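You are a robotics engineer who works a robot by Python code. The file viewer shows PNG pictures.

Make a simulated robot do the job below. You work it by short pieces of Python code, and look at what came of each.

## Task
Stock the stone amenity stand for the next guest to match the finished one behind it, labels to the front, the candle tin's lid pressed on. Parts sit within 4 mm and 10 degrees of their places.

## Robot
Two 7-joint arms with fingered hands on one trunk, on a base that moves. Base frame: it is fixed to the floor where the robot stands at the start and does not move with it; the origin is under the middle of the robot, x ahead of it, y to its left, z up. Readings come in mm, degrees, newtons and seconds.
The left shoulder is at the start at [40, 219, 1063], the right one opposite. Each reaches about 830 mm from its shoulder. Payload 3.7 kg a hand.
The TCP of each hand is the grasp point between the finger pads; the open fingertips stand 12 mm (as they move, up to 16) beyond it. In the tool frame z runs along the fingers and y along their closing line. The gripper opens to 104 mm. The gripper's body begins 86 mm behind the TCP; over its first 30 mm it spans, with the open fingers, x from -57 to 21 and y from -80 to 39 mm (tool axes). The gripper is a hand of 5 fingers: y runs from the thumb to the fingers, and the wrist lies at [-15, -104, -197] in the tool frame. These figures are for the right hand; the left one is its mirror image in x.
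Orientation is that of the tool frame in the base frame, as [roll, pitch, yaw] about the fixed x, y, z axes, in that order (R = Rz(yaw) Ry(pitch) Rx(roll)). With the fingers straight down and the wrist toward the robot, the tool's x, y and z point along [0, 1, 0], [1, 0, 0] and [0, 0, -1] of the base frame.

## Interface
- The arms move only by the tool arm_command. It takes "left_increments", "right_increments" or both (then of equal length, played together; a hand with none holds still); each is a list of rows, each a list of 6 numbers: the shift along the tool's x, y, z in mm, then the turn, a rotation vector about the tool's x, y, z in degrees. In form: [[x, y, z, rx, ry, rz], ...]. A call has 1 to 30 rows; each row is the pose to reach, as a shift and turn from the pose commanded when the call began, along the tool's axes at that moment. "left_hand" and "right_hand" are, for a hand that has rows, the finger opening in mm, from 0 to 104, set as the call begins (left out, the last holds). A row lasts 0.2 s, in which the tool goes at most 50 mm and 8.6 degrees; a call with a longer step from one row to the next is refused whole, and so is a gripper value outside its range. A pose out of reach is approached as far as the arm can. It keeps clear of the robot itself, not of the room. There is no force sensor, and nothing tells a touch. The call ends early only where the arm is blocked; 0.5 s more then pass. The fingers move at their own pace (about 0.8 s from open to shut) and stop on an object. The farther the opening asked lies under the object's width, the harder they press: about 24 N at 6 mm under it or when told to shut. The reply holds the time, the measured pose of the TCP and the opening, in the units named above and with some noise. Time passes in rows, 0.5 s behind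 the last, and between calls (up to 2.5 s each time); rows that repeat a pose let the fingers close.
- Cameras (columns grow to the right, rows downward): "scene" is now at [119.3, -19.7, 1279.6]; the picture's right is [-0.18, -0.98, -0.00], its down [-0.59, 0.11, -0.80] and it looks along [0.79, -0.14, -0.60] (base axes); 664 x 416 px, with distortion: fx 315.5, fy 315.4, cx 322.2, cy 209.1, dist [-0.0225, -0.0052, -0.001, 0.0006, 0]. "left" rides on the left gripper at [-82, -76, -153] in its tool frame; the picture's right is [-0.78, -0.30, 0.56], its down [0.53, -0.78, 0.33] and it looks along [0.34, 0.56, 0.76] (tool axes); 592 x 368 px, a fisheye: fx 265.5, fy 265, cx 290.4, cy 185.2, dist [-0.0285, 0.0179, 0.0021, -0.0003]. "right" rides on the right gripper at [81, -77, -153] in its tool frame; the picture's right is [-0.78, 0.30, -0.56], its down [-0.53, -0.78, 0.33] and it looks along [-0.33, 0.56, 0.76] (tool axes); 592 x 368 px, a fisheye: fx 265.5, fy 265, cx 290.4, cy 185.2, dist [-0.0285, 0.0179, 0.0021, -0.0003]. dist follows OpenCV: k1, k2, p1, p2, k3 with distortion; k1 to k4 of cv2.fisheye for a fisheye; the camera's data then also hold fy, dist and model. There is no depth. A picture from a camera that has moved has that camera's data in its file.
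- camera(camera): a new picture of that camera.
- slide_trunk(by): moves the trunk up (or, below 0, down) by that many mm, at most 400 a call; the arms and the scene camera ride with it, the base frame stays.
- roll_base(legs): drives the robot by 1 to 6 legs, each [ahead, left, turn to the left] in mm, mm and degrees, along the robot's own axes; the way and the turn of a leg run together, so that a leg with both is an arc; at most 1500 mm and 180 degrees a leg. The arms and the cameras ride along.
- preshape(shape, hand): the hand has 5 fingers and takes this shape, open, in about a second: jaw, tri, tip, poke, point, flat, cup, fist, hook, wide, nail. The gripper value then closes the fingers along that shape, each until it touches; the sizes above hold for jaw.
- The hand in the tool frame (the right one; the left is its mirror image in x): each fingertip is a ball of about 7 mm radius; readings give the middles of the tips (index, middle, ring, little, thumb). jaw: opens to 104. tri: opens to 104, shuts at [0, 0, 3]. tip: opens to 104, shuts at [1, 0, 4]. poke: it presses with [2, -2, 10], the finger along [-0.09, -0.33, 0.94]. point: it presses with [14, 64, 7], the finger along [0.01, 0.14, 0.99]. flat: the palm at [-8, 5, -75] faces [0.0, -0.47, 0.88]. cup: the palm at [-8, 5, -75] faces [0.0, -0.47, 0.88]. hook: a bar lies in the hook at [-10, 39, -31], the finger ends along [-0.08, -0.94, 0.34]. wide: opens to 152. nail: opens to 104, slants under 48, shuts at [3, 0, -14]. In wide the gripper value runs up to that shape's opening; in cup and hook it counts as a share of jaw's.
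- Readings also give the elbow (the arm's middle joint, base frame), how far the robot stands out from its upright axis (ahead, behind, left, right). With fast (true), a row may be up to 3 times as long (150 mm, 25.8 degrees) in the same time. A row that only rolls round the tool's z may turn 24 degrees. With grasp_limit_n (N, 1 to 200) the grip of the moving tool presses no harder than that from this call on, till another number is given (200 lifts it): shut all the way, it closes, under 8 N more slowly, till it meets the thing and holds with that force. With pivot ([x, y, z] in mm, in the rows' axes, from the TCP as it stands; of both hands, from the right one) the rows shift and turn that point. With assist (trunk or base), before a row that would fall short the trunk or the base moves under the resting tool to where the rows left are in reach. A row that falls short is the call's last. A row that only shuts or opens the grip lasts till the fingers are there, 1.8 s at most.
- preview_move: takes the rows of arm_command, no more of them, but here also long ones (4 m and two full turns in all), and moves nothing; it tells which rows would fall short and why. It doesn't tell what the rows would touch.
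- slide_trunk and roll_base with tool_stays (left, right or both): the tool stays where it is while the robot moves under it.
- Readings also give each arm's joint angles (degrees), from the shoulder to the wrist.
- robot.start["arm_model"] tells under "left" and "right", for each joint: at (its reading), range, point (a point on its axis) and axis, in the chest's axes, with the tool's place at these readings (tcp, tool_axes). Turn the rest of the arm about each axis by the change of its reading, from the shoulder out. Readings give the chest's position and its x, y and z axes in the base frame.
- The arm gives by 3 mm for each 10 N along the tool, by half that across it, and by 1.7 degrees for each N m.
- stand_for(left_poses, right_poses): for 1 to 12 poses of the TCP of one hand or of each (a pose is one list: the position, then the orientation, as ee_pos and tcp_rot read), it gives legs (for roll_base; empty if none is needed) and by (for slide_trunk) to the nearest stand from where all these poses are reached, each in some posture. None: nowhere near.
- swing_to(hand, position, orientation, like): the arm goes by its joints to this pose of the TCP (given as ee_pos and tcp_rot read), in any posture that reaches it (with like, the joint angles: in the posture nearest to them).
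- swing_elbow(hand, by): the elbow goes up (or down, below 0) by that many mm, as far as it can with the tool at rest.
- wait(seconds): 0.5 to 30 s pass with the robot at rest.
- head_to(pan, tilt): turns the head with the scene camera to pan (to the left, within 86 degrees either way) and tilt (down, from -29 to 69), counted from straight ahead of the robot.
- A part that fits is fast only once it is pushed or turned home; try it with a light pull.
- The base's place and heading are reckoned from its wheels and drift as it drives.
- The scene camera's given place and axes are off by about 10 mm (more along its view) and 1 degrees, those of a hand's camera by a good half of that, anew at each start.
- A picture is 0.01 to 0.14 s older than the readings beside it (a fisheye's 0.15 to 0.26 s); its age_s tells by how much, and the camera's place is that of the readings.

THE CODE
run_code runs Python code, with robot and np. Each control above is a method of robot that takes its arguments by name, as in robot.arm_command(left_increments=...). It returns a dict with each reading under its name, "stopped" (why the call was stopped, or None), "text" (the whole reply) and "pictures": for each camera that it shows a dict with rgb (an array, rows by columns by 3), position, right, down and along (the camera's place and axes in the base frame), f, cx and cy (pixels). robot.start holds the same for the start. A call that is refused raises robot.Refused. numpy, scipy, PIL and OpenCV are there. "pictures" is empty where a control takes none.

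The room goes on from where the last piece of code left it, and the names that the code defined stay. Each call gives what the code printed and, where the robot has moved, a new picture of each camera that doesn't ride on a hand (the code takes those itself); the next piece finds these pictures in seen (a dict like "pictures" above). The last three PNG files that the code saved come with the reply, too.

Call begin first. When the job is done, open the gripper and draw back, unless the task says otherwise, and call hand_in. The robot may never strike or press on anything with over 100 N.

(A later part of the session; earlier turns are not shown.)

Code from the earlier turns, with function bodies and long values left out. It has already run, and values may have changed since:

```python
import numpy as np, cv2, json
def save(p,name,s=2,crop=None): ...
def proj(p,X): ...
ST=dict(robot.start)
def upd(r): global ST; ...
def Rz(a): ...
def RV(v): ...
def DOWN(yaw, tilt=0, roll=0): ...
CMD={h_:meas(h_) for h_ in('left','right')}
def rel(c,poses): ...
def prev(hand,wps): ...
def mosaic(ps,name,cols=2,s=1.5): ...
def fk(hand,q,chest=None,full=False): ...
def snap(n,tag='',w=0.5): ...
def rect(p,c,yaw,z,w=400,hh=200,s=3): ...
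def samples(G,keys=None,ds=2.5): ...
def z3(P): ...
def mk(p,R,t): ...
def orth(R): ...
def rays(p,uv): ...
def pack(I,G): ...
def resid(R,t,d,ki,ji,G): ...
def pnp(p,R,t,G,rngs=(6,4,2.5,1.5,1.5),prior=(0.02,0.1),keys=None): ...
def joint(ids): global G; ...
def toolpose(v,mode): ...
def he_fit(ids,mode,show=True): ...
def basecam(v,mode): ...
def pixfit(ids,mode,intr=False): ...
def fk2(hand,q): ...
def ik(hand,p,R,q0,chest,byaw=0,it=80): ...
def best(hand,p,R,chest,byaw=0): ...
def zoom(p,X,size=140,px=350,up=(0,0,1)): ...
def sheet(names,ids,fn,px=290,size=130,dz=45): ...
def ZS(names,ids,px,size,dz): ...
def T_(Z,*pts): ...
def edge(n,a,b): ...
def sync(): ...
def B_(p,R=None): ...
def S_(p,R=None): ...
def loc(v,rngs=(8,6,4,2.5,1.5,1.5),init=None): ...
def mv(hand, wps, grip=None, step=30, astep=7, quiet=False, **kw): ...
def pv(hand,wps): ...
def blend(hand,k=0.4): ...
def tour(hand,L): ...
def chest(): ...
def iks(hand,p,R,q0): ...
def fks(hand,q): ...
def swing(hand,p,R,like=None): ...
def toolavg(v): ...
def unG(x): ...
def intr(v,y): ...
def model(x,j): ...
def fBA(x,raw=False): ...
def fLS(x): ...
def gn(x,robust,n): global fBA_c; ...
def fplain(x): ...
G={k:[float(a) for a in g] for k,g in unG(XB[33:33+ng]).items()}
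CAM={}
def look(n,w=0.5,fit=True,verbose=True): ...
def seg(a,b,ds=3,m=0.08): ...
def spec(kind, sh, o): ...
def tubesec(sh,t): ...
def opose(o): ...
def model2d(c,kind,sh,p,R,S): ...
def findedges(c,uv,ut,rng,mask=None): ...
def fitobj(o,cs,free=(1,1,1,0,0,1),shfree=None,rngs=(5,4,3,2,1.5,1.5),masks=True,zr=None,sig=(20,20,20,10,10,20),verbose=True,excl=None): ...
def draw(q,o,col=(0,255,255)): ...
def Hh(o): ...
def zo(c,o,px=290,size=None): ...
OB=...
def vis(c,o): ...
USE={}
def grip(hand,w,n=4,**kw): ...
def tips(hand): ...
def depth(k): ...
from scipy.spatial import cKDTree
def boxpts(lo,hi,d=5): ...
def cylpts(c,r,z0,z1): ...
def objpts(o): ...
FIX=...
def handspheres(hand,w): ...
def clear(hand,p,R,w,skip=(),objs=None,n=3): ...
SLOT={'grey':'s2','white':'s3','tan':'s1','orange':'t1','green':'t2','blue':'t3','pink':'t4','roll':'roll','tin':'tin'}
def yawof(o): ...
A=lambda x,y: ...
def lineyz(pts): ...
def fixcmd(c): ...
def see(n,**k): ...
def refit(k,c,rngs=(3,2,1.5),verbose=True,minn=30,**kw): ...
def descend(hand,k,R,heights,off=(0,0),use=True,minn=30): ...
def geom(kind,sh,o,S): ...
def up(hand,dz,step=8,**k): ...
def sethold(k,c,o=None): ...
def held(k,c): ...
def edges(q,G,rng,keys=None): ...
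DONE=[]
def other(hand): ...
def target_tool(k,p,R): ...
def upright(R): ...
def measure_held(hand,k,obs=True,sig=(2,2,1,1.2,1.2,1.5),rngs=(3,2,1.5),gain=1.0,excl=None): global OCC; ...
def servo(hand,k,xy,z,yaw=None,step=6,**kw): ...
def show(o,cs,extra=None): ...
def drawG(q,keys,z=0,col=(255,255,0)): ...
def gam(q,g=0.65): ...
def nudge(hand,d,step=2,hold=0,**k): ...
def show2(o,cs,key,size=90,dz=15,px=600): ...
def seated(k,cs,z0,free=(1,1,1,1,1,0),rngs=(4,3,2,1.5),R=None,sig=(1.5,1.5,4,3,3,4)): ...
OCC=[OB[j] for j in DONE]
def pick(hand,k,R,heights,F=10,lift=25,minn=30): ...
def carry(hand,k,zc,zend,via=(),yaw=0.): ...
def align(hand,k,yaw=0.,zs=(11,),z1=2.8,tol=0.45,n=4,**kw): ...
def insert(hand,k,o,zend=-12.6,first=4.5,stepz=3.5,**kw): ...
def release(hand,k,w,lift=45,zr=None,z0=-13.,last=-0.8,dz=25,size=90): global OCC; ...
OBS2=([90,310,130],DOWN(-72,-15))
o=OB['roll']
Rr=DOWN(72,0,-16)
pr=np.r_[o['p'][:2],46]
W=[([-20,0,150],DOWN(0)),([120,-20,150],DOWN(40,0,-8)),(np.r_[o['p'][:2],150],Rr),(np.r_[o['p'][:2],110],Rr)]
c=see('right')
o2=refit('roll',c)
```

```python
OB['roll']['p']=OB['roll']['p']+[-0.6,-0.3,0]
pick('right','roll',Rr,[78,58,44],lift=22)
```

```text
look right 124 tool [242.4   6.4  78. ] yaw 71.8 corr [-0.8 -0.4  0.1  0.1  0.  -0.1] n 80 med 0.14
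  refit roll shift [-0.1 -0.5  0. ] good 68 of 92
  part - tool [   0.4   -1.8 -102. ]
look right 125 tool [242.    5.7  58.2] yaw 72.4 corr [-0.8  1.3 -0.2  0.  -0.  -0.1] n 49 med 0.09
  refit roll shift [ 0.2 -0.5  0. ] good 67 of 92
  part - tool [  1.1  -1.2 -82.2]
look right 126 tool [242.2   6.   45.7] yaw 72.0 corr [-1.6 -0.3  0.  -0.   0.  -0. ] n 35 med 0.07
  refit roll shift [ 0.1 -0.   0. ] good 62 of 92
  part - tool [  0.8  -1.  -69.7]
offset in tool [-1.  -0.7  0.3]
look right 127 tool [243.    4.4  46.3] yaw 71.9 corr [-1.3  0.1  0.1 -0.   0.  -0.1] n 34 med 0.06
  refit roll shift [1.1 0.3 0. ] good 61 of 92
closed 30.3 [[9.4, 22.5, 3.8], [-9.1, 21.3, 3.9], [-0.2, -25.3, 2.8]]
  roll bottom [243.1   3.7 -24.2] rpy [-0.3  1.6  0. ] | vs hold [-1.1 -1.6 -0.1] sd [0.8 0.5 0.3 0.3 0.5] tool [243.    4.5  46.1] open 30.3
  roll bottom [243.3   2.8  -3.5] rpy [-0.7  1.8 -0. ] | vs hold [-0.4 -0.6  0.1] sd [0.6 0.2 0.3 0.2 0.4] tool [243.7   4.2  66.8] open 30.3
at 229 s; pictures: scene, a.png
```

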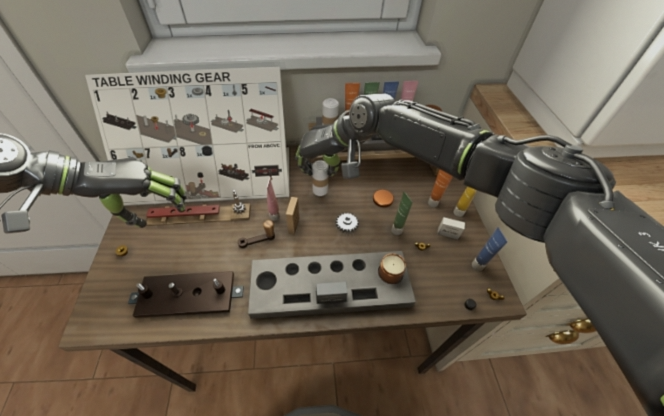

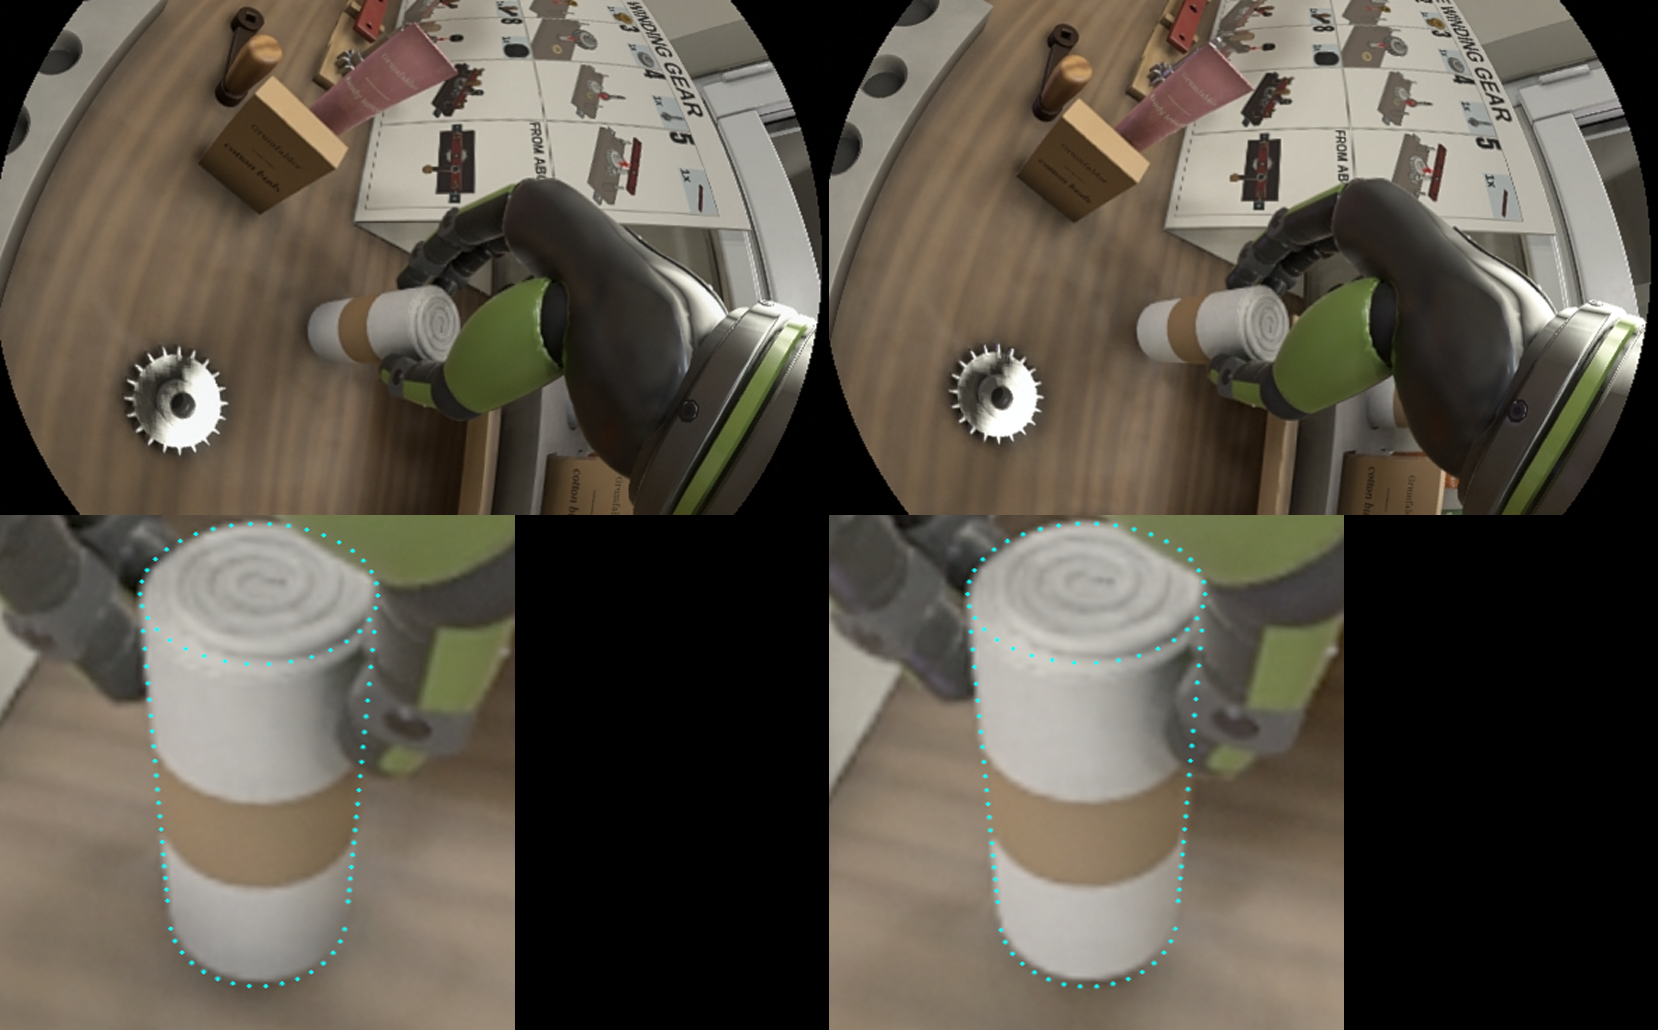

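```python
def carry(hand,k,zc,zend,via=(),yaw=0.):
    g=G[SLOT[k]]; p,R=S_(*CMD[hand]); pt,Rt=target_tool(k,[g[0],g[1],zc],Rz(yaw))
    W=[(np.r_[p[:2],pt[2]],R)]+[target_tool(k,[v[0],v[1],zc],Rz(v[2])) for v in via]+[(pt,Rt),target_tool(k,[g[0],g[1],zend],Rz(yaw))]
    t=pv(hand,W)
    if t is not True: print(t); return False
    return mv(hand,W,step=22,astep=6)
if carry('right','roll',80,28,via=[(90,0,-15)],yaw=-35):
    o,cs=measure_held('right','roll',rngs=(4,3,2,1.5)); o,cs=align('right','roll',yaw=None); show2(o,cs,'roll',size=120,dz=35)
```

```text
right at [  6.  128.2  97.3] err [-1.2 -1.2 -0.9] [0.2 0.  0.4] open 30.3 q [ 71.   7. -98. 105.  27. -83.  62.] el [ -75. -197.  317.]
  roll bottom [ 10.2 126.1  27.2] rpy [  1.8  -3.3 -34.4] | vs hold [ 2.9 -0.7 -0.1] sd [0.1 0.1 0.1 0.1 0.1] tool [  5.8 127.9  97.5] open 30.3
  roll bottom [  9.3 126.6  11.2] rpy [ -0.5  -0.4 -34.5] | vs hold [-0.5 -0.8  0.4] sd [0.1 0.1 0.1 0.1 0.1] tool [  9.6 128.7  81.3] open 31.0
  roll bottom [  8.5 128.3   3.5] rpy [ -0.6   0.1 -34.5] | vs hold [-0.3 -0.5  0.3] sd [0.2 0.1 0.2 0.1 0.2] tool [  9.5 130.2  73.3] open 31.0
  roll bottom [  8.  128.3   2.7] rpy [ -0.6  -0.3 -34.4] | vs hold [ 0.  -0.3 -0.2] sd [0.2 0.1 0.2 0.1 0.2] tool [  8.4 130.4  72.9] open 31.0
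  roll bottom [  8.9 126.9   4.8] rpy [  0.3  -1.2 -34.5] | vs hold [ 1.2 -0.3 -0.1] sd [0.2 0.1 0.2 0.1 0.1] tool [  8.  128.5  75.1] open 31.4
  roll bottom [ 10.1 127.6   1.6] rpy [  0.6  -1.  -34.5] | vs hold [ 0.7 -0.2 -0.3] sd [0.1 0.1 0.2 0.1 0.1] tool [  9.2 128.7  72. ] open 31.4
lateral error [ 1.4 -0.3]
at 241 s; pictures: scene, a.png
```

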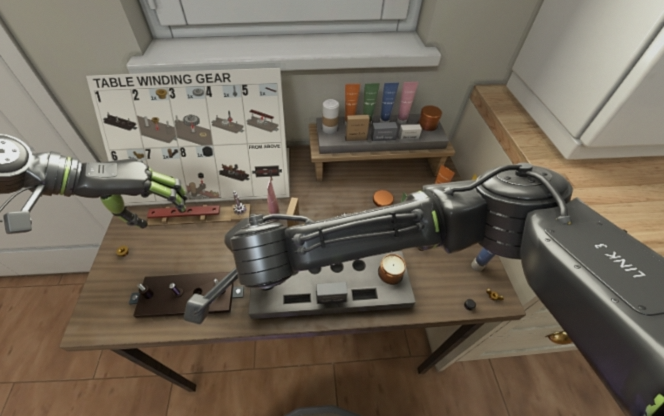

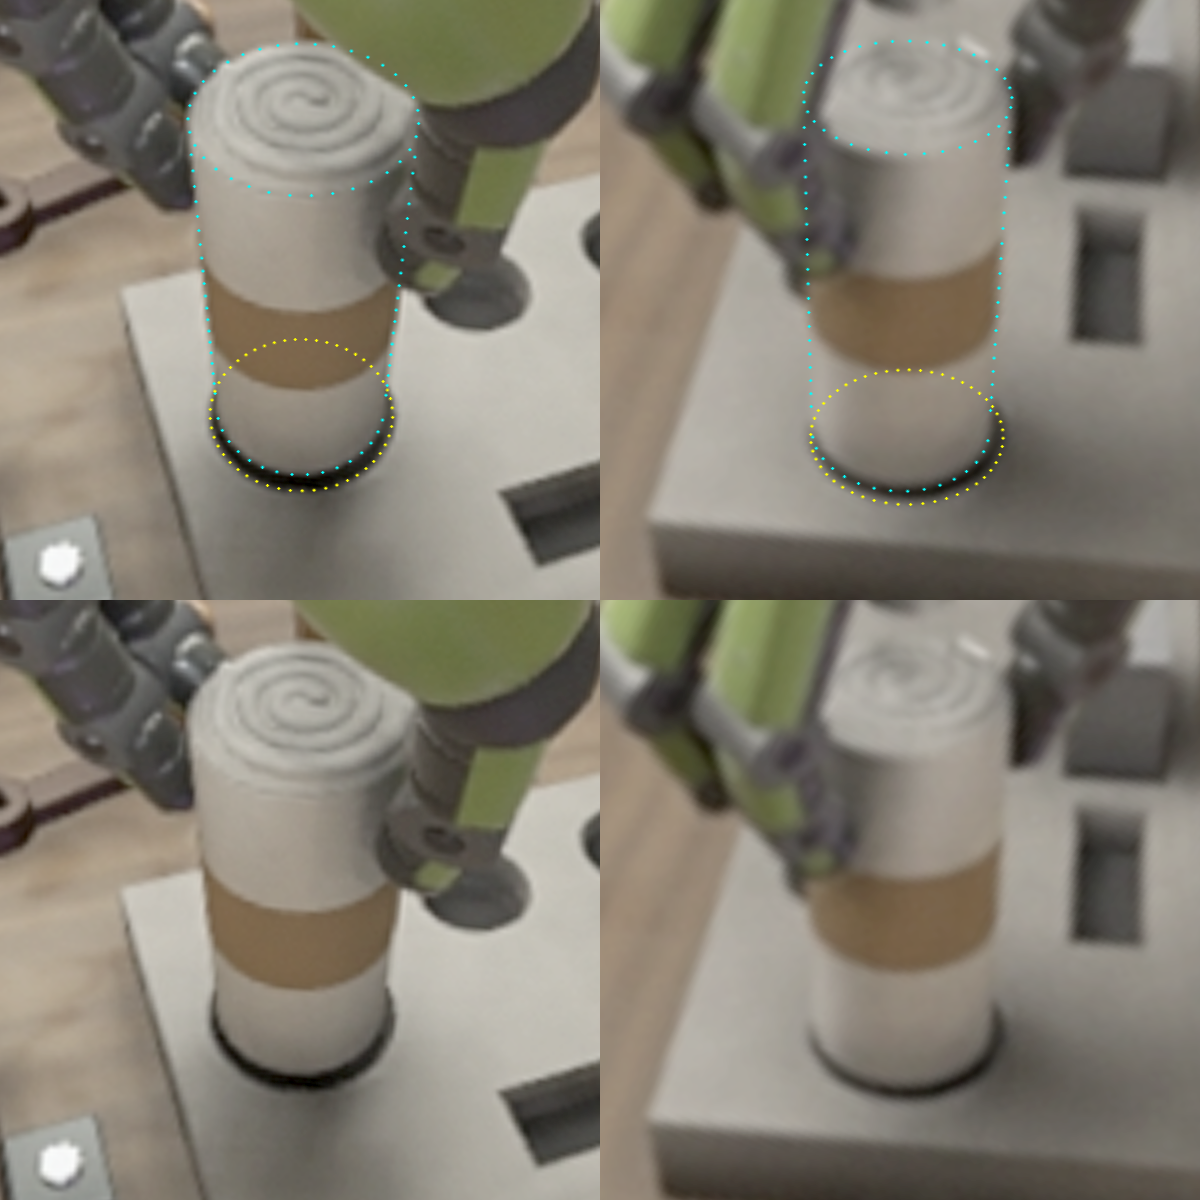

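```python
def centre(hand,k,o,cs,tol=0.5,n=4,z=2.0,bias=(0,0),**kw):
    g=np.array(G[SLOT[k]][:2])+bias
    for i in range(n):
        e=g-o['p'][:2]
        if np.abs(e).max()<tol: break
        nudge(hand,np.r_[e*0.85,np.clip(z-o['p'][2],-1,1)*0.6],step=1); o,cs=measure_held(hand,k,gain=1,**kw)
    print('lateral error',o['p'][:2]-g); return o,cs,np.abs(o['p'][:2]-g).max()<tol+0.15
o,cs=measure_held('right','roll'); o,cs,ok=centre('right','roll',o,cs)
if ok: o,cs=insert('right','roll',o,zend=-12.3)
show2(o,cs,'roll',size=120,dz=35)
```

```text
roll bottom [ 10.1 127.6   1.6] rpy [  0.6  -1.  -34.5] | vs hold [ 0.4 -0.1 -0.2] sd [0.1 0.1 0.2 0.1 0.1] tool [  9.2 128.8  72.2] open 31.4
  roll bottom [  7.9 127.4   1.1] rpy [  0.3  -0.8 -34.5] | vs hold [ 0.2 -0.1  0.1] sd [0.2 0.1 0.2 0.1 0.1] tool [  7.4 128.7  71.6] open 31.4
  roll bottom [  8.6 127.3   2.3] rpy [  0.3  -0.5 -34.5] | vs hold [-0.2  0.1  0. ] sd [0.2 0.1 0.2 0.1 0.1] tool [  8.3 128.4  72.7] open 31.4
  roll bottom [  8.6 128.1   1.8] rpy [  0.3  -0.7 -34.5] | vs hold [ 0.1 -0.1 -0.2] sd [0.2 0.1 0.2 0.1 0.2] tool [  8.2 129.4  72.4] open 31.0
lateral error [0.2 0.2]
  roll bottom [  9.  128.1  -1.7] rpy [  0.   -0.6 -34.5] | vs hold [-0.2 -0.8  0.6] sd [0.3 0.2 0.2 0.2 0.2] tool [  8.8 130.1  68.4] open 31.0
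  roll bottom [  8.3 128.2  -6.1] rpy [ -0.1  -1.  -34.5] | vs hold [-0.1 -0.  -0.6] sd [0.3 0.2 0.2 0.2 0.3] tool [  8.  129.9  64.8] open 31.0
  roll bottom [  8.6 128.   -9. ] rpy [  0.   -0.9 -34.5] | vs hold [ 0.1 -0.1  0.1] sd [0.3 0.2 0.2 0.2 0.3] tool [  8.1 129.8  61.5] open 30.8
  roll bottom [  8.  127.8 -12.8] rpy [ -0.1  -1.  -34.5] | vs hold [-0.2  0.   0.2] sd [0.3 0.2 0.2 0.2 0.3] tool [  7.8 129.5  57.6] open 31.0
at 250 s; pictures: scene, a.png
```

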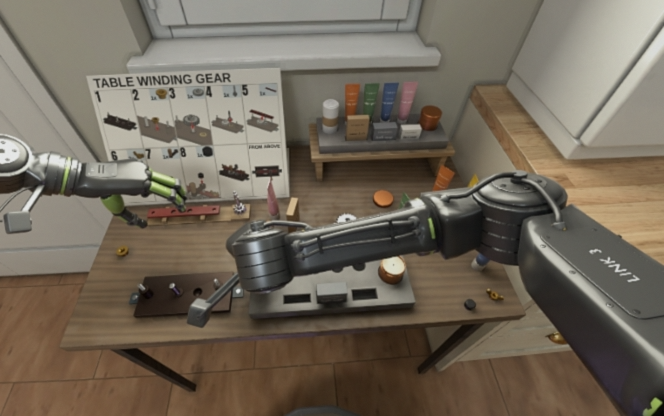

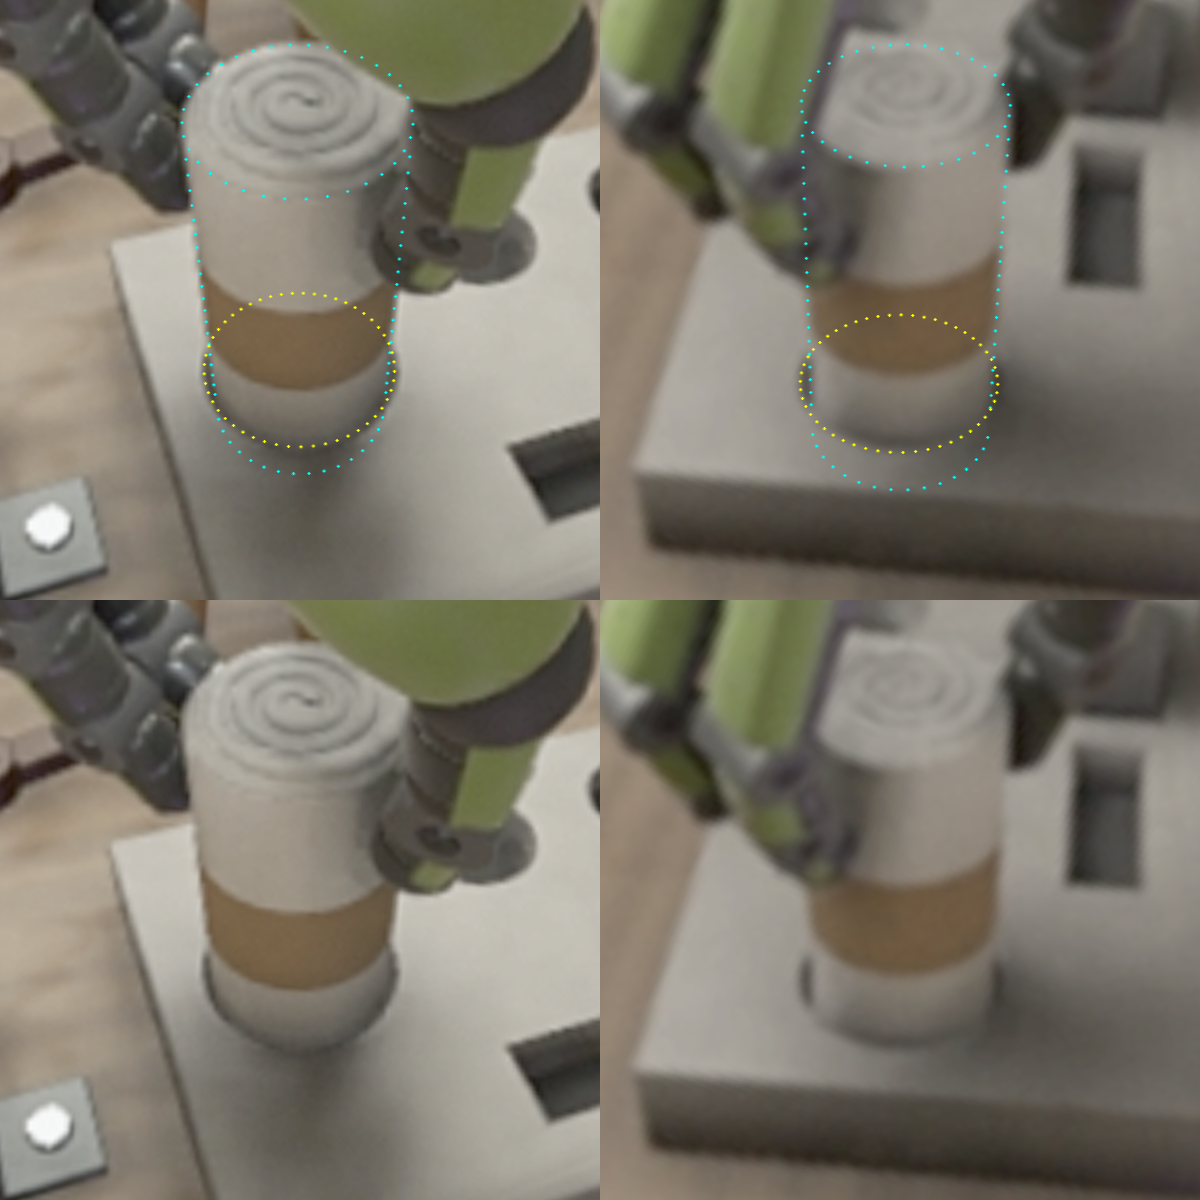

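```python
release('right','roll',54,dz=35,size=120,last=-0.6)
```

```text
open 54.3
look right 158 tool [  7.6 129.3 101.7] yaw 37.6 corr [ 0.3  0.3  0.8 -0.  -0.1  0.2] n 219 med 0.13
look left 159 tool [ 89.2 304.7 129.6] yaw -71.9 corr [-0.2 -1.3  0.3  0.   0.  -0. ] n 179 med 0.13
roll p [  7.4 128.7 -13.3] rpy [0.6 0.6 0. ] sh [18.9 83.5] n 137 med 0.14 sd [0.3 0.3 0.2 0.2 0.2]
off centre [-1.   0.8]
at 254 s; pictures: scene, a.png
```

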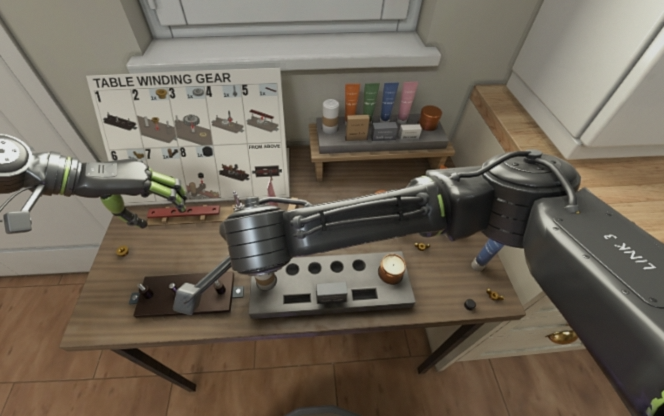

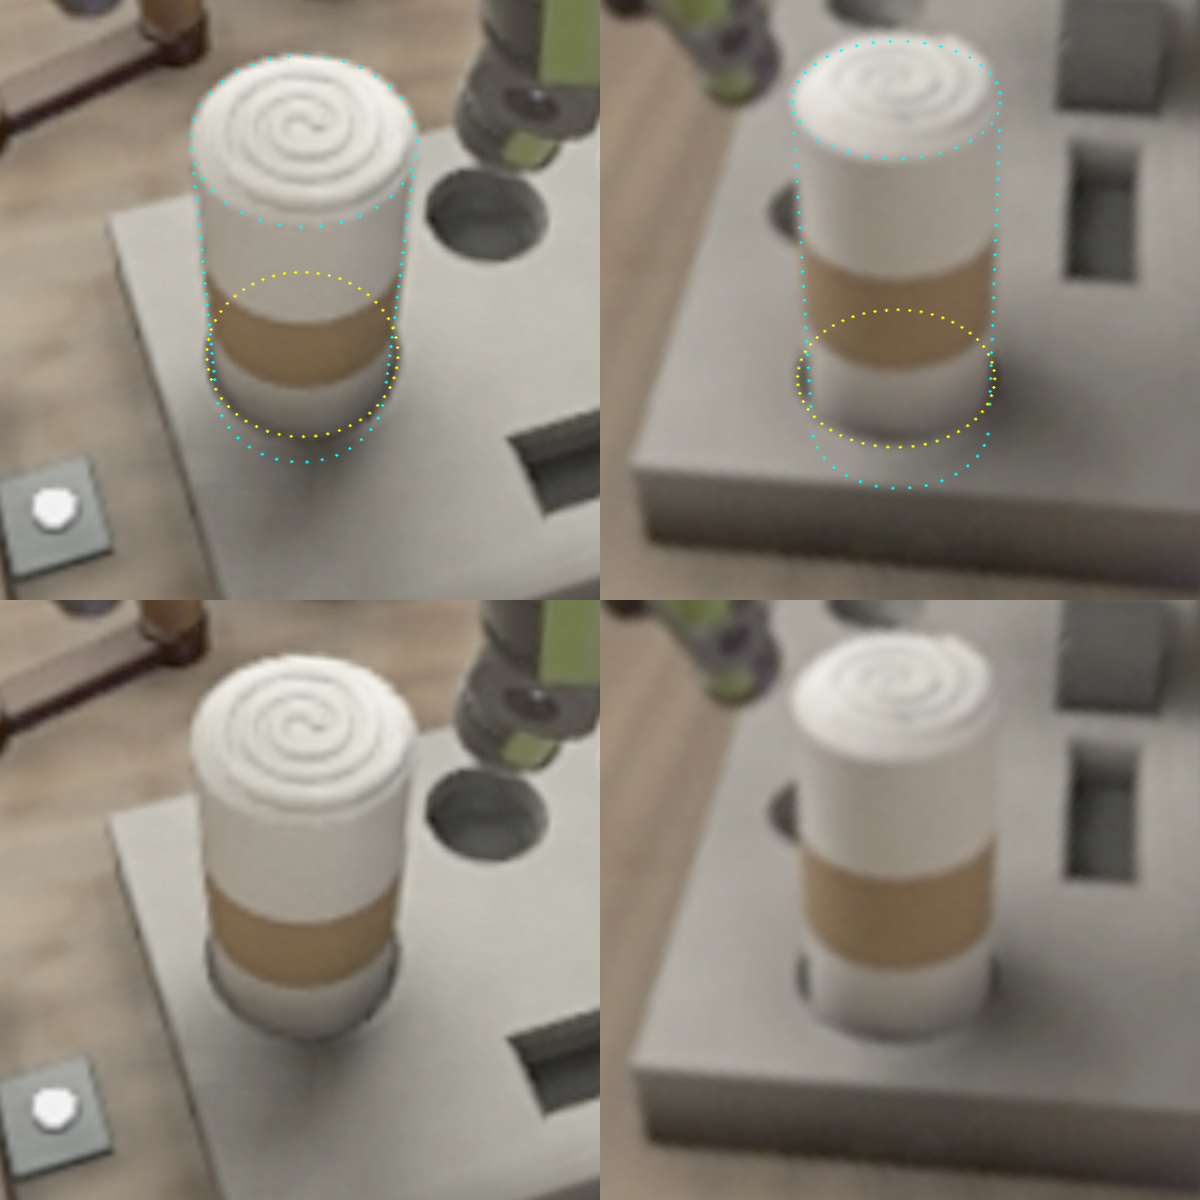

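```python
see('right',verbose=False); up('right',50,step=25)
o=OB['white']
for rl in(0,-8,-15): print('white',rl,clear('right',np.r_[o['p'][:2],5],DOWN(yawof(o),0,rl),32,['white'],n=4))
o=OB['lid']
for yaw in(-60,-40,-20,0,20,40,50,60,75,90): print('lid',yaw,clear('right',np.r_[o['p'][:2],-13],DOWN(yaw),64,['lid']),iks('right',np.r_[o['p'][:2],-13],DOWN(yaw),[70,40,-90,90,60,-60,40])[1:3])
```

```text
right at [  7.9 131.2 150.7] err [ 0.4  1.8 -1. ] [ 0.   0.1 -0.2] open 54.3 q [ 76.   8. -91. 107.  38. -84.  59.] el [ -69. -198.  348.]
white 0 [('yellow', 12.0), ('blue', 19.0), ('counter', 25.0), ('orange', 32.0)]
white -8 [('yellow', 14.0), ('orange', 29.0), ('blue', 33.0), ('green', 35.0)]
white -15 [('yellow', 14.0), ('green', 26.0), ('orange', 28.0), ('blue', 43.0)]
lid -60 [('green', 18.0), ('shelf', 30.0), ('refboxes', 38.0)] (np.float64(0.0), np.float64(30.0))
lid -40 [('green', 6.0), ('shelf', 21.0), ('refstand', 37.0)] (np.float64(0.0), np.float64(39.0))
lid -20 [('green', -7.0), ('shelf', 17.0), ('refstand', 33.0)] (np.float64(0.0), np.float64(46.0))
lid 0 [('green', -7.0), ('shelf', 17.0), ('refstand', 34.0)] (np.float64(0.0), np.float64(50.0))
lid 20 [('green', 4.0), ('shelf', 12.0), ('refstand', 27.0)] (np.float64(0.0), np.float64(51.0))
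lid 40 [('shelf', 4.0), ('refstand', 18.0), ('green', 22.0)] (np.float64(0.0), np.float64(43.0))
lid 50 [('shelf', 2.0), ('refstand', 16.0), ('green', 22.0)] (np.float64(0.0), np.float64(33.0))
lid 60 [('shelf', 2.0), ('refstand', 15.0), ('orange', 19.0)] (np.float64(0.0), np.float64(12.0))
lid 75 [('shelf', 5.0), ('orange', 16.0), ('refstand', 18.0)] (np.float64(22.3), np.float64(2.0))
lid 90 [('shelf', 10.0), ('orange', 20.0), ('refstand', 22.0)] (np.float64(36.7), np.float64(18.0))
at 256 s; pictures: scene
```

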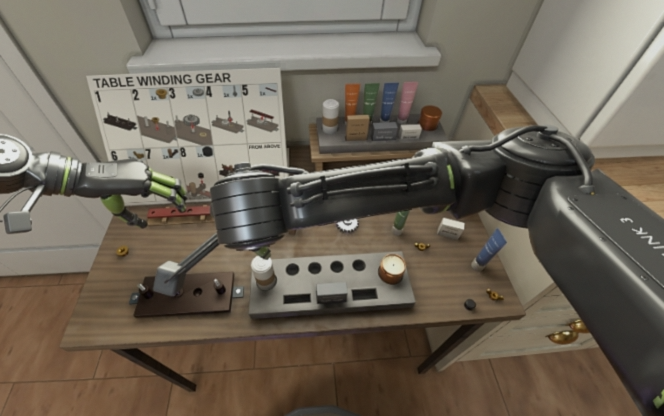

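```python
o=OB['blue']; Rb=DOWN(yawof(o)); pb=np.r_[o['p'][:2],76]
for rl in(0,10,20): print(rl,iks('right',pb,DOWN(yawof(o),0,rl),[85,50,-90,110,60,-100,130]),iks('right',pb+[0,0,100],DOWN(yawof(o),0,rl),[85,50,-90,110,60,-100,130]))
W=[([10,0,180],DOWN(10)),([30,-200,190],DOWN(-35)),([25,-290,190],Rb)]
print(pv('right',W)); print(pv('right',W+[(np.r_[o['p'][:2],150],Rb),(pb,Rb)]))
```

```text
0 (array([  67.,   57.,  -90.,  106.,   47., -102.,  135.]), np.float64(0.0), np.float64(13.0), array([-196., -428.,  353.])) (array([  94.,   60., -104.,  112.,   62., -106.,  135.]), np.float64(0.0), np.float64(9.0), array([-194., -436.,  432.]))
10 (array([  49.,   60.,  -70.,  112.,   33., -102.,  137.]), np.float64(0.0), np.float64(13.0), array([-234., -437.,  316.])) (array([  83.,   65.,  -93.,  119.,   51., -105.,  140.]), np.float64(0.0), np.float64(10.0), array([-220., -451.,  405.]))
20 (array([  19.,   54.,  -37.,  118.,   13., -102.,  129.]), np.float64(0.0), np.float64(13.0), array([-290., -422.,  246.])) (array([  64.,   69.,  -75.,  126.,   39., -105.,  142.]), np.float64(0.0), np.float64(10.0), array([-248., -461.,  373.]))
True
True
at 256 s; pictures: scene
```

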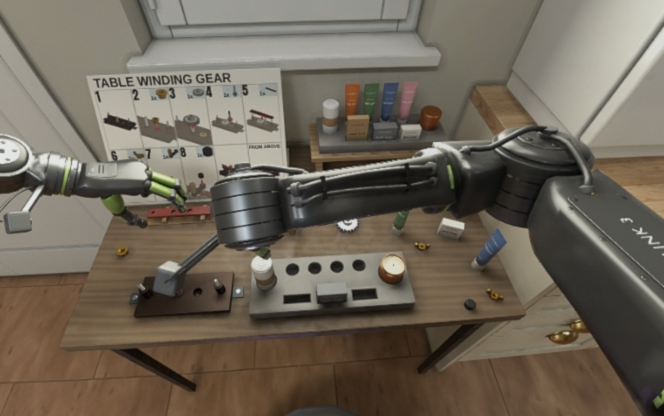

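```python
see('right',verbose=False); mv('right',W,grip=26); c=see('right'); refit('blue',c)
Z=[zoom(c_,[20,-400,110],330,800) for c_ in(c,CAM[63],CAM[55],CAM[3])]
for q in Z:
    im=np.ascontiguousarray(q['rgb'])
    for (y,z),col in[((-425,140),(255,0,0)),((-425,104),(255,0,0)),((-385,160),(0,255,255))]:
        for u in proj(q,[[x,y,z] for x in range(-100,200,10)]): cv2.circle(im,(int(u[0]),int(u[1])),2,col,-1)
    q['rgb']=im
mosaic(Z,'a.png',2,1); save(c,'b.png')
```

```text
right at [  20.8 -294.1  188.4] err [-4.2 -4.1 -1.6] [ 0.3 -0.4 -0.5] open 26.6 q [  85.   56.  -90.  114.   61. -115.  137.] el [-182. -429.  402.]
look right 162 tool [  21.3 -293.9  187.3] yaw -84.0 corr [0. 0. 0. 0. 0. 0.] n 20 med -1.00
  refit blue shift [0.6 0.5 0. ] good 70 of 74
at 262 s; pictures: scene, a.png, b.png
```

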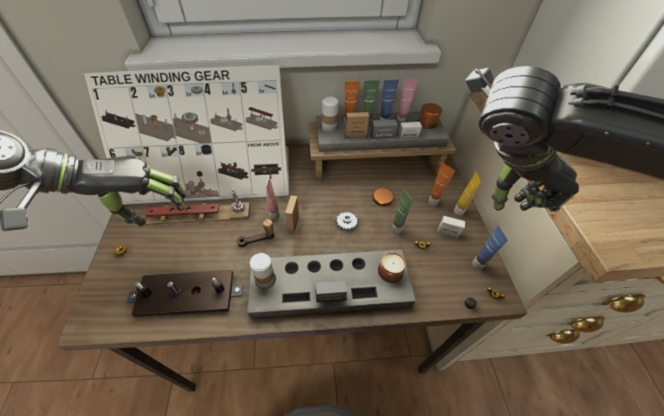

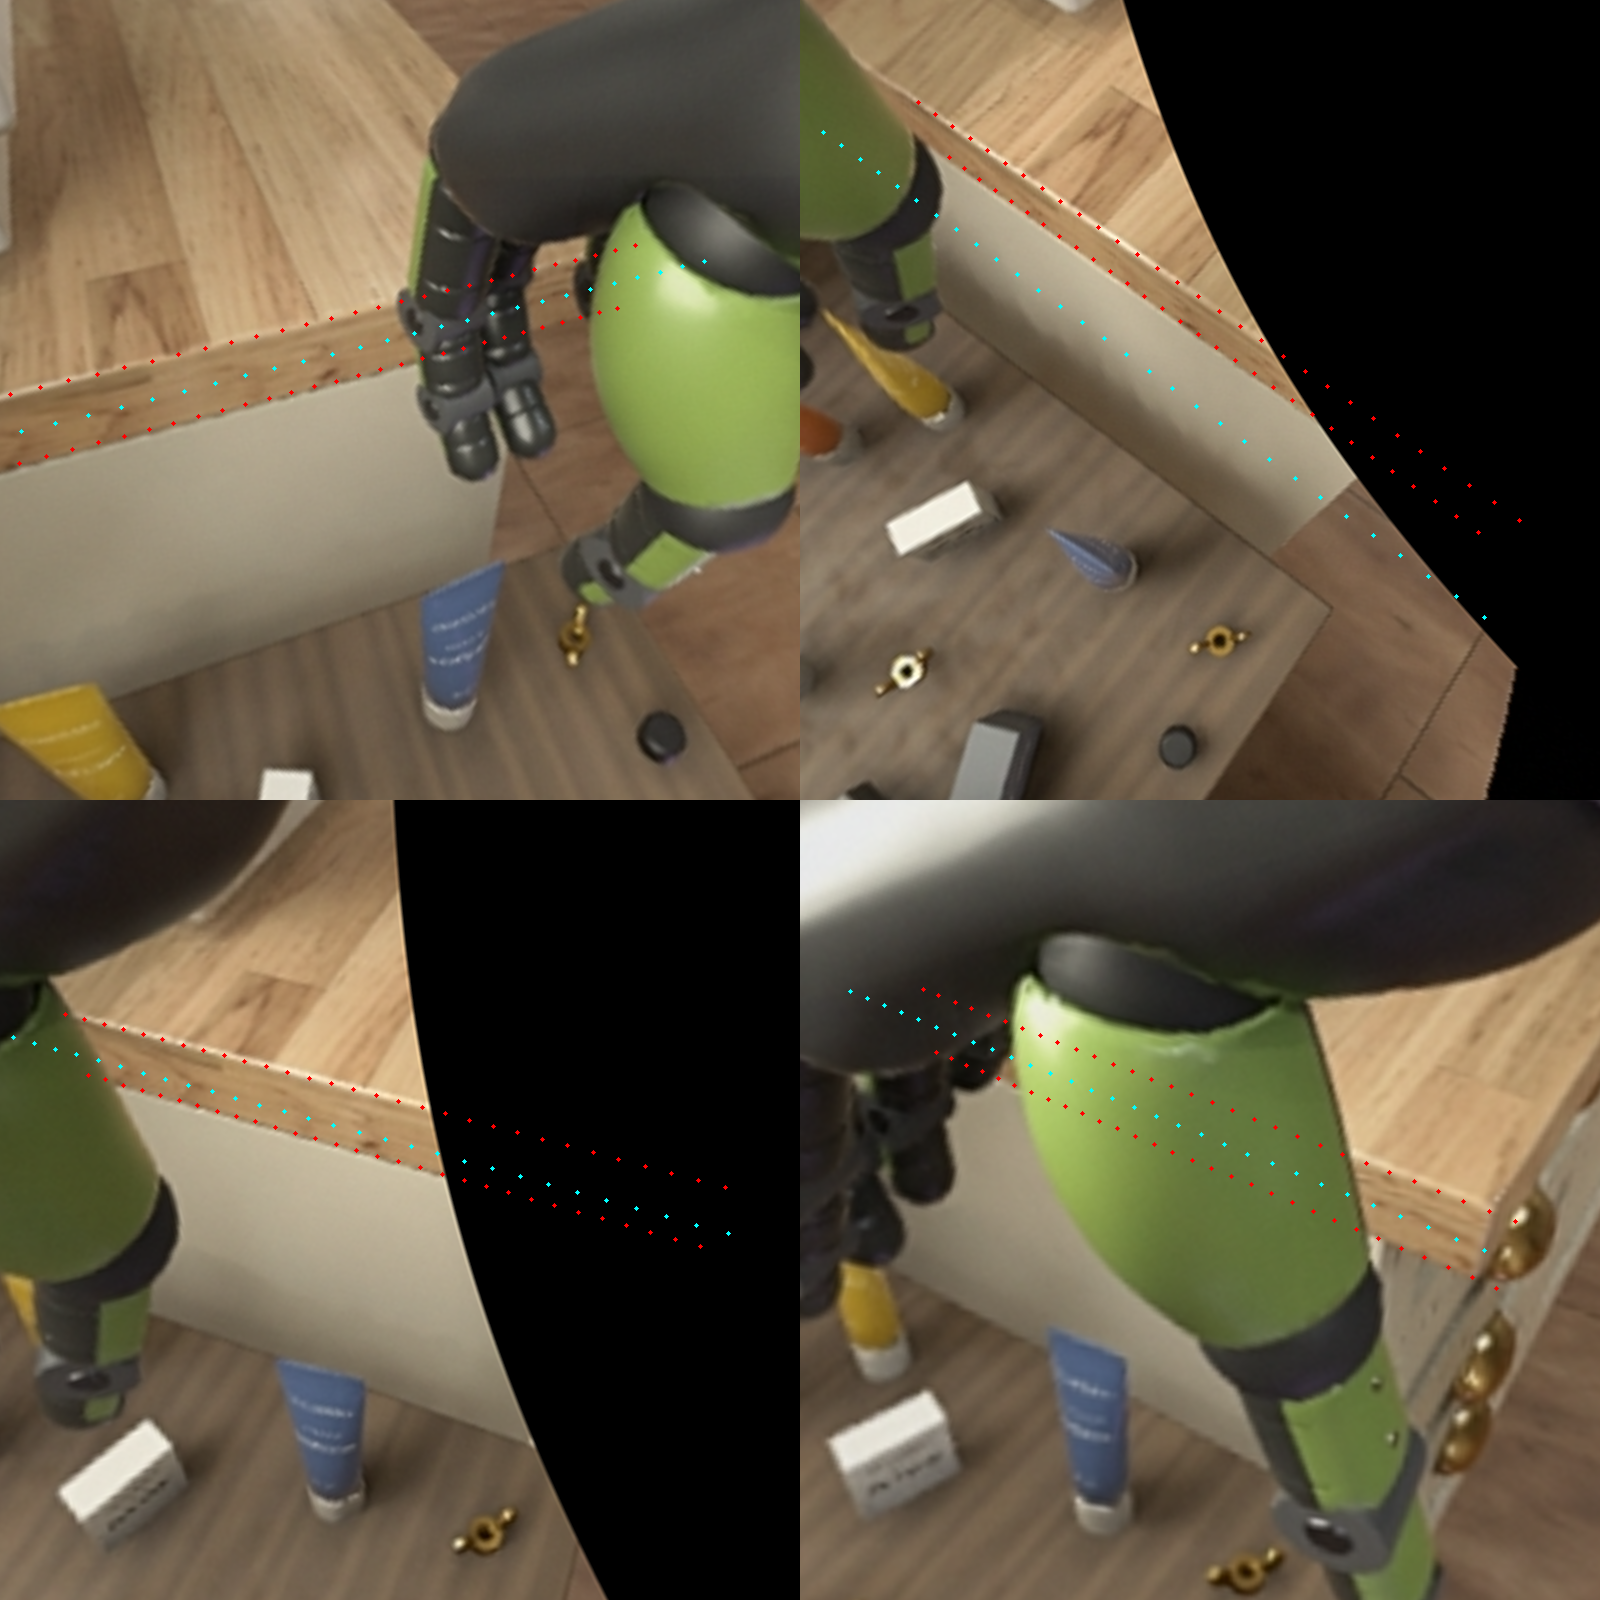

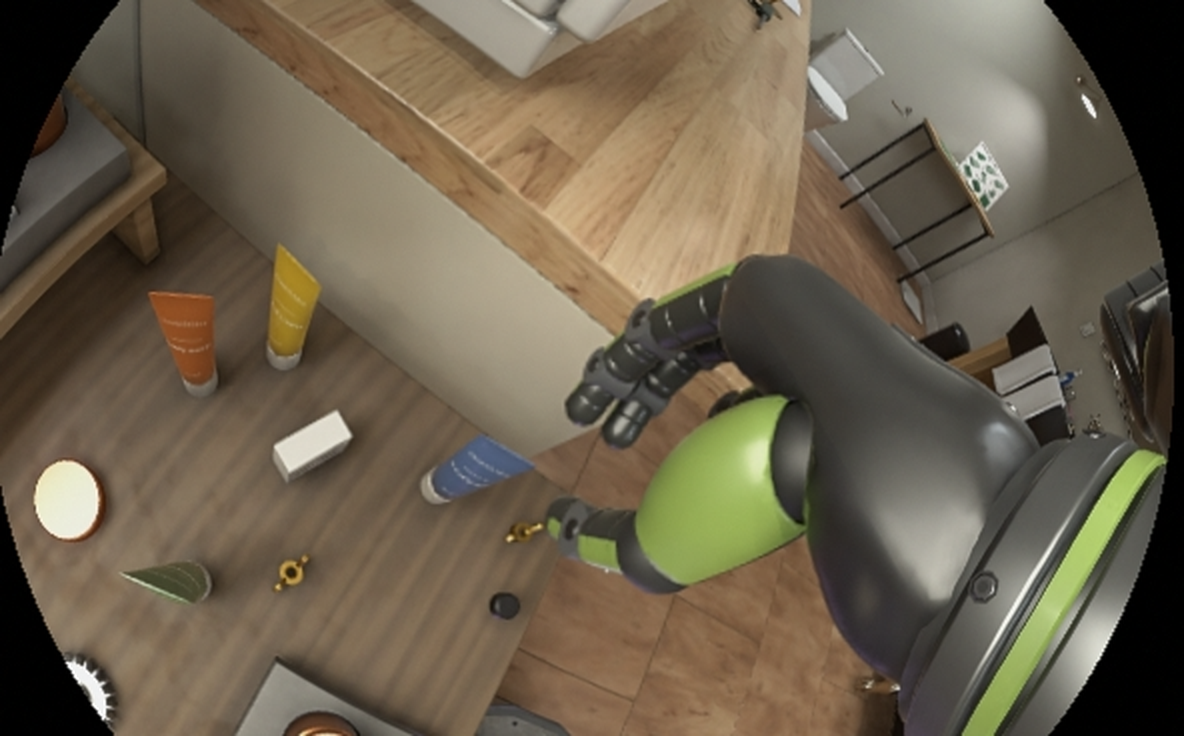

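```python
FIX['counter']=boxpts([-95,-700,102],[440,-423,142],8); FIX['cabinet']=boxpts([-65,-450,-25],[440,-425,104],8); FT={k:cKDTree(v) for k,v in FIX.items()}
r=upd(robot.swing_elbow(hand='right',by=30)); print(r['stopped'],ST['right_joint angles'])
c0=see('right'); mv('right',[(np.r_[OB['blue']['p'][:2],140],Rb)],step=15); c1=see('right')
for c_ in(c,c0,c1): c_['mask']=None
o=fitobj(OB['blue'],USE['blue']+[c,c1,CAM[63],CAM[55]],(1,1,0,0,0,1),rngs=(2,1.5)); OB['blue']=o; Rb=DOWN(yawof(o))
cs,ok=descend('right','blue',Rb,[112,92,76])
o2=refit('blue',cs[-1]); mosaic([cs[-1],gam(zo(cs[-1],o2,368))],'a.png',2,1.5); print(ST['right_joint angles'])
```

```text
None [93.4, 56.1, -100.5, 113.9, 64.8, -110.8, 139.3]
look right 163 tool [  21.2 -293.8  187.2] yaw -84.0 corr [0. 0. 0. 0. 0. 0.] n 20 med -1.00
right at [  22.9 -322.3  141. ] err [-0.3  1.1  1. ] [ 0.2  0.3 -0.2] open 26.6 q [  88.   59. -103.  111.   59. -104.  137.] el [-192. -440.  411.]
look right 164 tool [  23.3 -322.3  140.9] yaw -83.9 corr [0. 0. 0. 0. 0. 0.] n 2 med -1.00
blue p [  23.3 -323.8  -24.7] rpy [  0.    0.  -83.6] sh [ 12.5 119.   17.9  11.4   2.2  16. ] n 801 med 0.17 sd [0.1 0.1 0.5]
look right 165 tool [  24.8 -323.8  114.1] yaw -83.4 corr [0. 0. 0. 0. 0. 0.] n 0 med -1.00
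  refit blue shift [ 1.1 -0.7  0. ] good 65 of 74
  part - tool [  -0.3   -0.7 -138.8]
look right 166 tool [  23.7 -324.    89.9] yaw -83.4 corr [0. 0. 0. 0. 0. 0.] n 0 med -1.00
  refit blue shift [0.9 0.5 0. ] good 64 of 74
  part - tool [   0.5    0.7 -114.6]
look right 167 tool [  23.2 -323.1   76.9] yaw -83.8 corr [0. 0. 0. 0. 0. 0.] n 0 med -1.00
  refit blue shift [0.9 0.6 0. ] good 63 of 74
  part - tool [   1.    -0.1 -101.6]
  refit blue shift [0.9 0.6 0. ] good 63 of 74
[83.6, 56.2, -108.3, 107.1, 54.8, -96.9, 140.8]
at 269 s; pictures: scene, a.png
```

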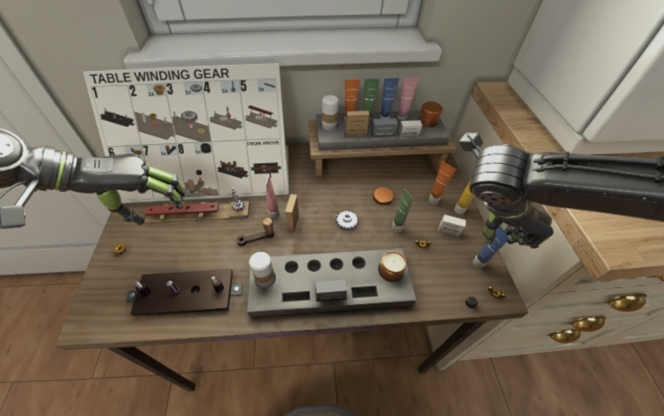

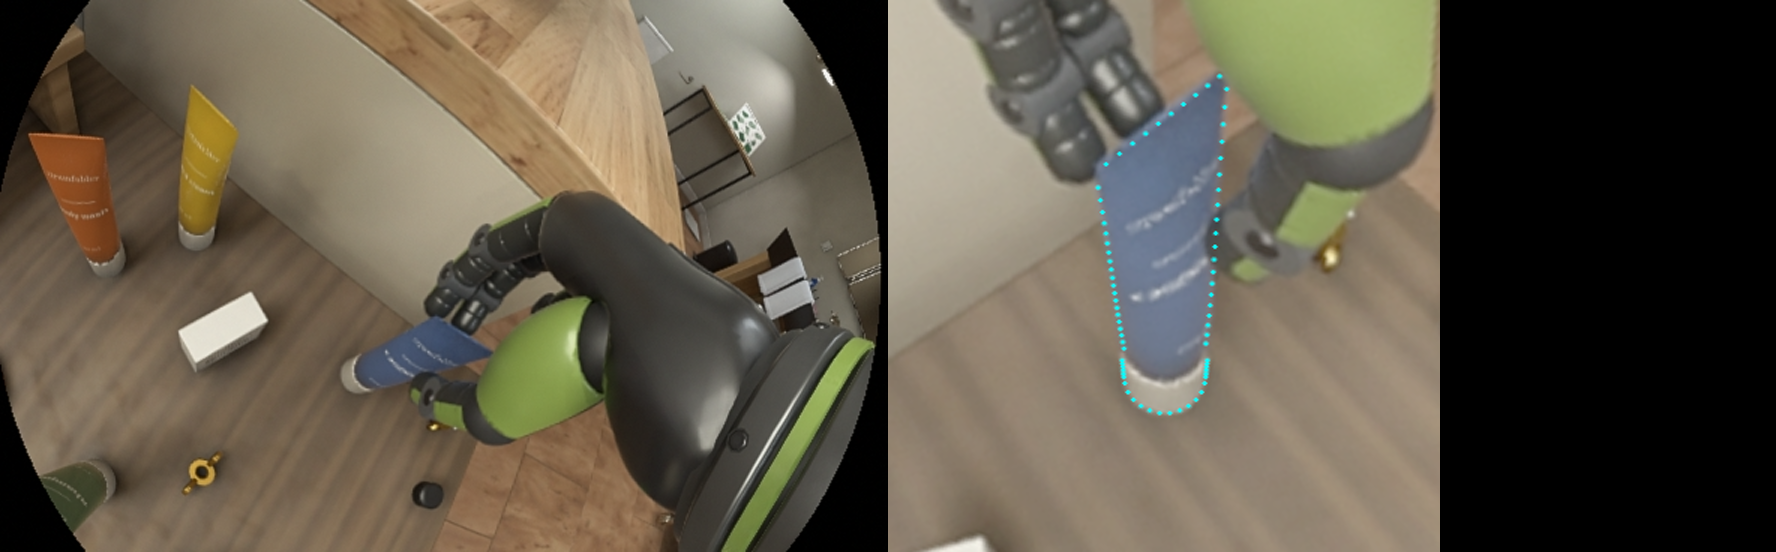

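```python
def closelift(hand,k,F=7.5,lift=20,minn=30):
    c=see(hand,verbose=False); o2=refit(k,c,minn=minn); sethold(k,c,o2)
    grip(hand,0,n=8,grasp_limit_n=F); print('closed',ST[hand+'_opening'],tips(hand)[[0,1,4]].tolist())
    o,c1=measure_held(hand,k,obs=False,sig=(2,2,0.3,1.5,1.5,3),rngs=(4,3,2,1.5))
    up(hand,lift,step=6,quiet=True); o2,c2=measure_held(hand,k,obs=False,sig=(2.5,2.5,0.4,1.5,1.5,2),rngs=(4,3,2,1.5))
    mosaic([cv2.resize(i['rgb'],None,fx=1.4,fy=1.4,interpolation=cv2.INTER_CUBIC) for i in(c1[0],c2[0],gam(zo(c1[0],o,368)),gam(zo(c2[0],o2,368)))],'a.png',2,1)
nudge('right',[0.8,0,-0.5]); closelift('right','blue')
```

```text
refit blue shift [0.7 0.8 0. ] good 63 of 74
closed 4.2 [[9.2, 8.0, 3.8], [-8.3, 9.5, 3.9], [0.2, -10.4, 3.7]]
  blue bottom [  23.4 -322.2  -24.4] rpy [  0.2   0.4 -80.3] | vs hold [-0.8  0.8  0. ] sd [1.  1.1 0.3 0.5 0.5 0.9] tool [  24.1 -322.9   76.4] open 4.2
  blue bottom [  23.1 -322.3   -4.3] rpy [ -0.1   0.5 -80.2] | vs hold [-0.1  0.3  0. ] sd [0.7 0.9 0.4 0.5 0.4 0.9] tool [  24.1 -323.2   96.5] open 3.3
at 275 s; pictures: scene, a.png
```

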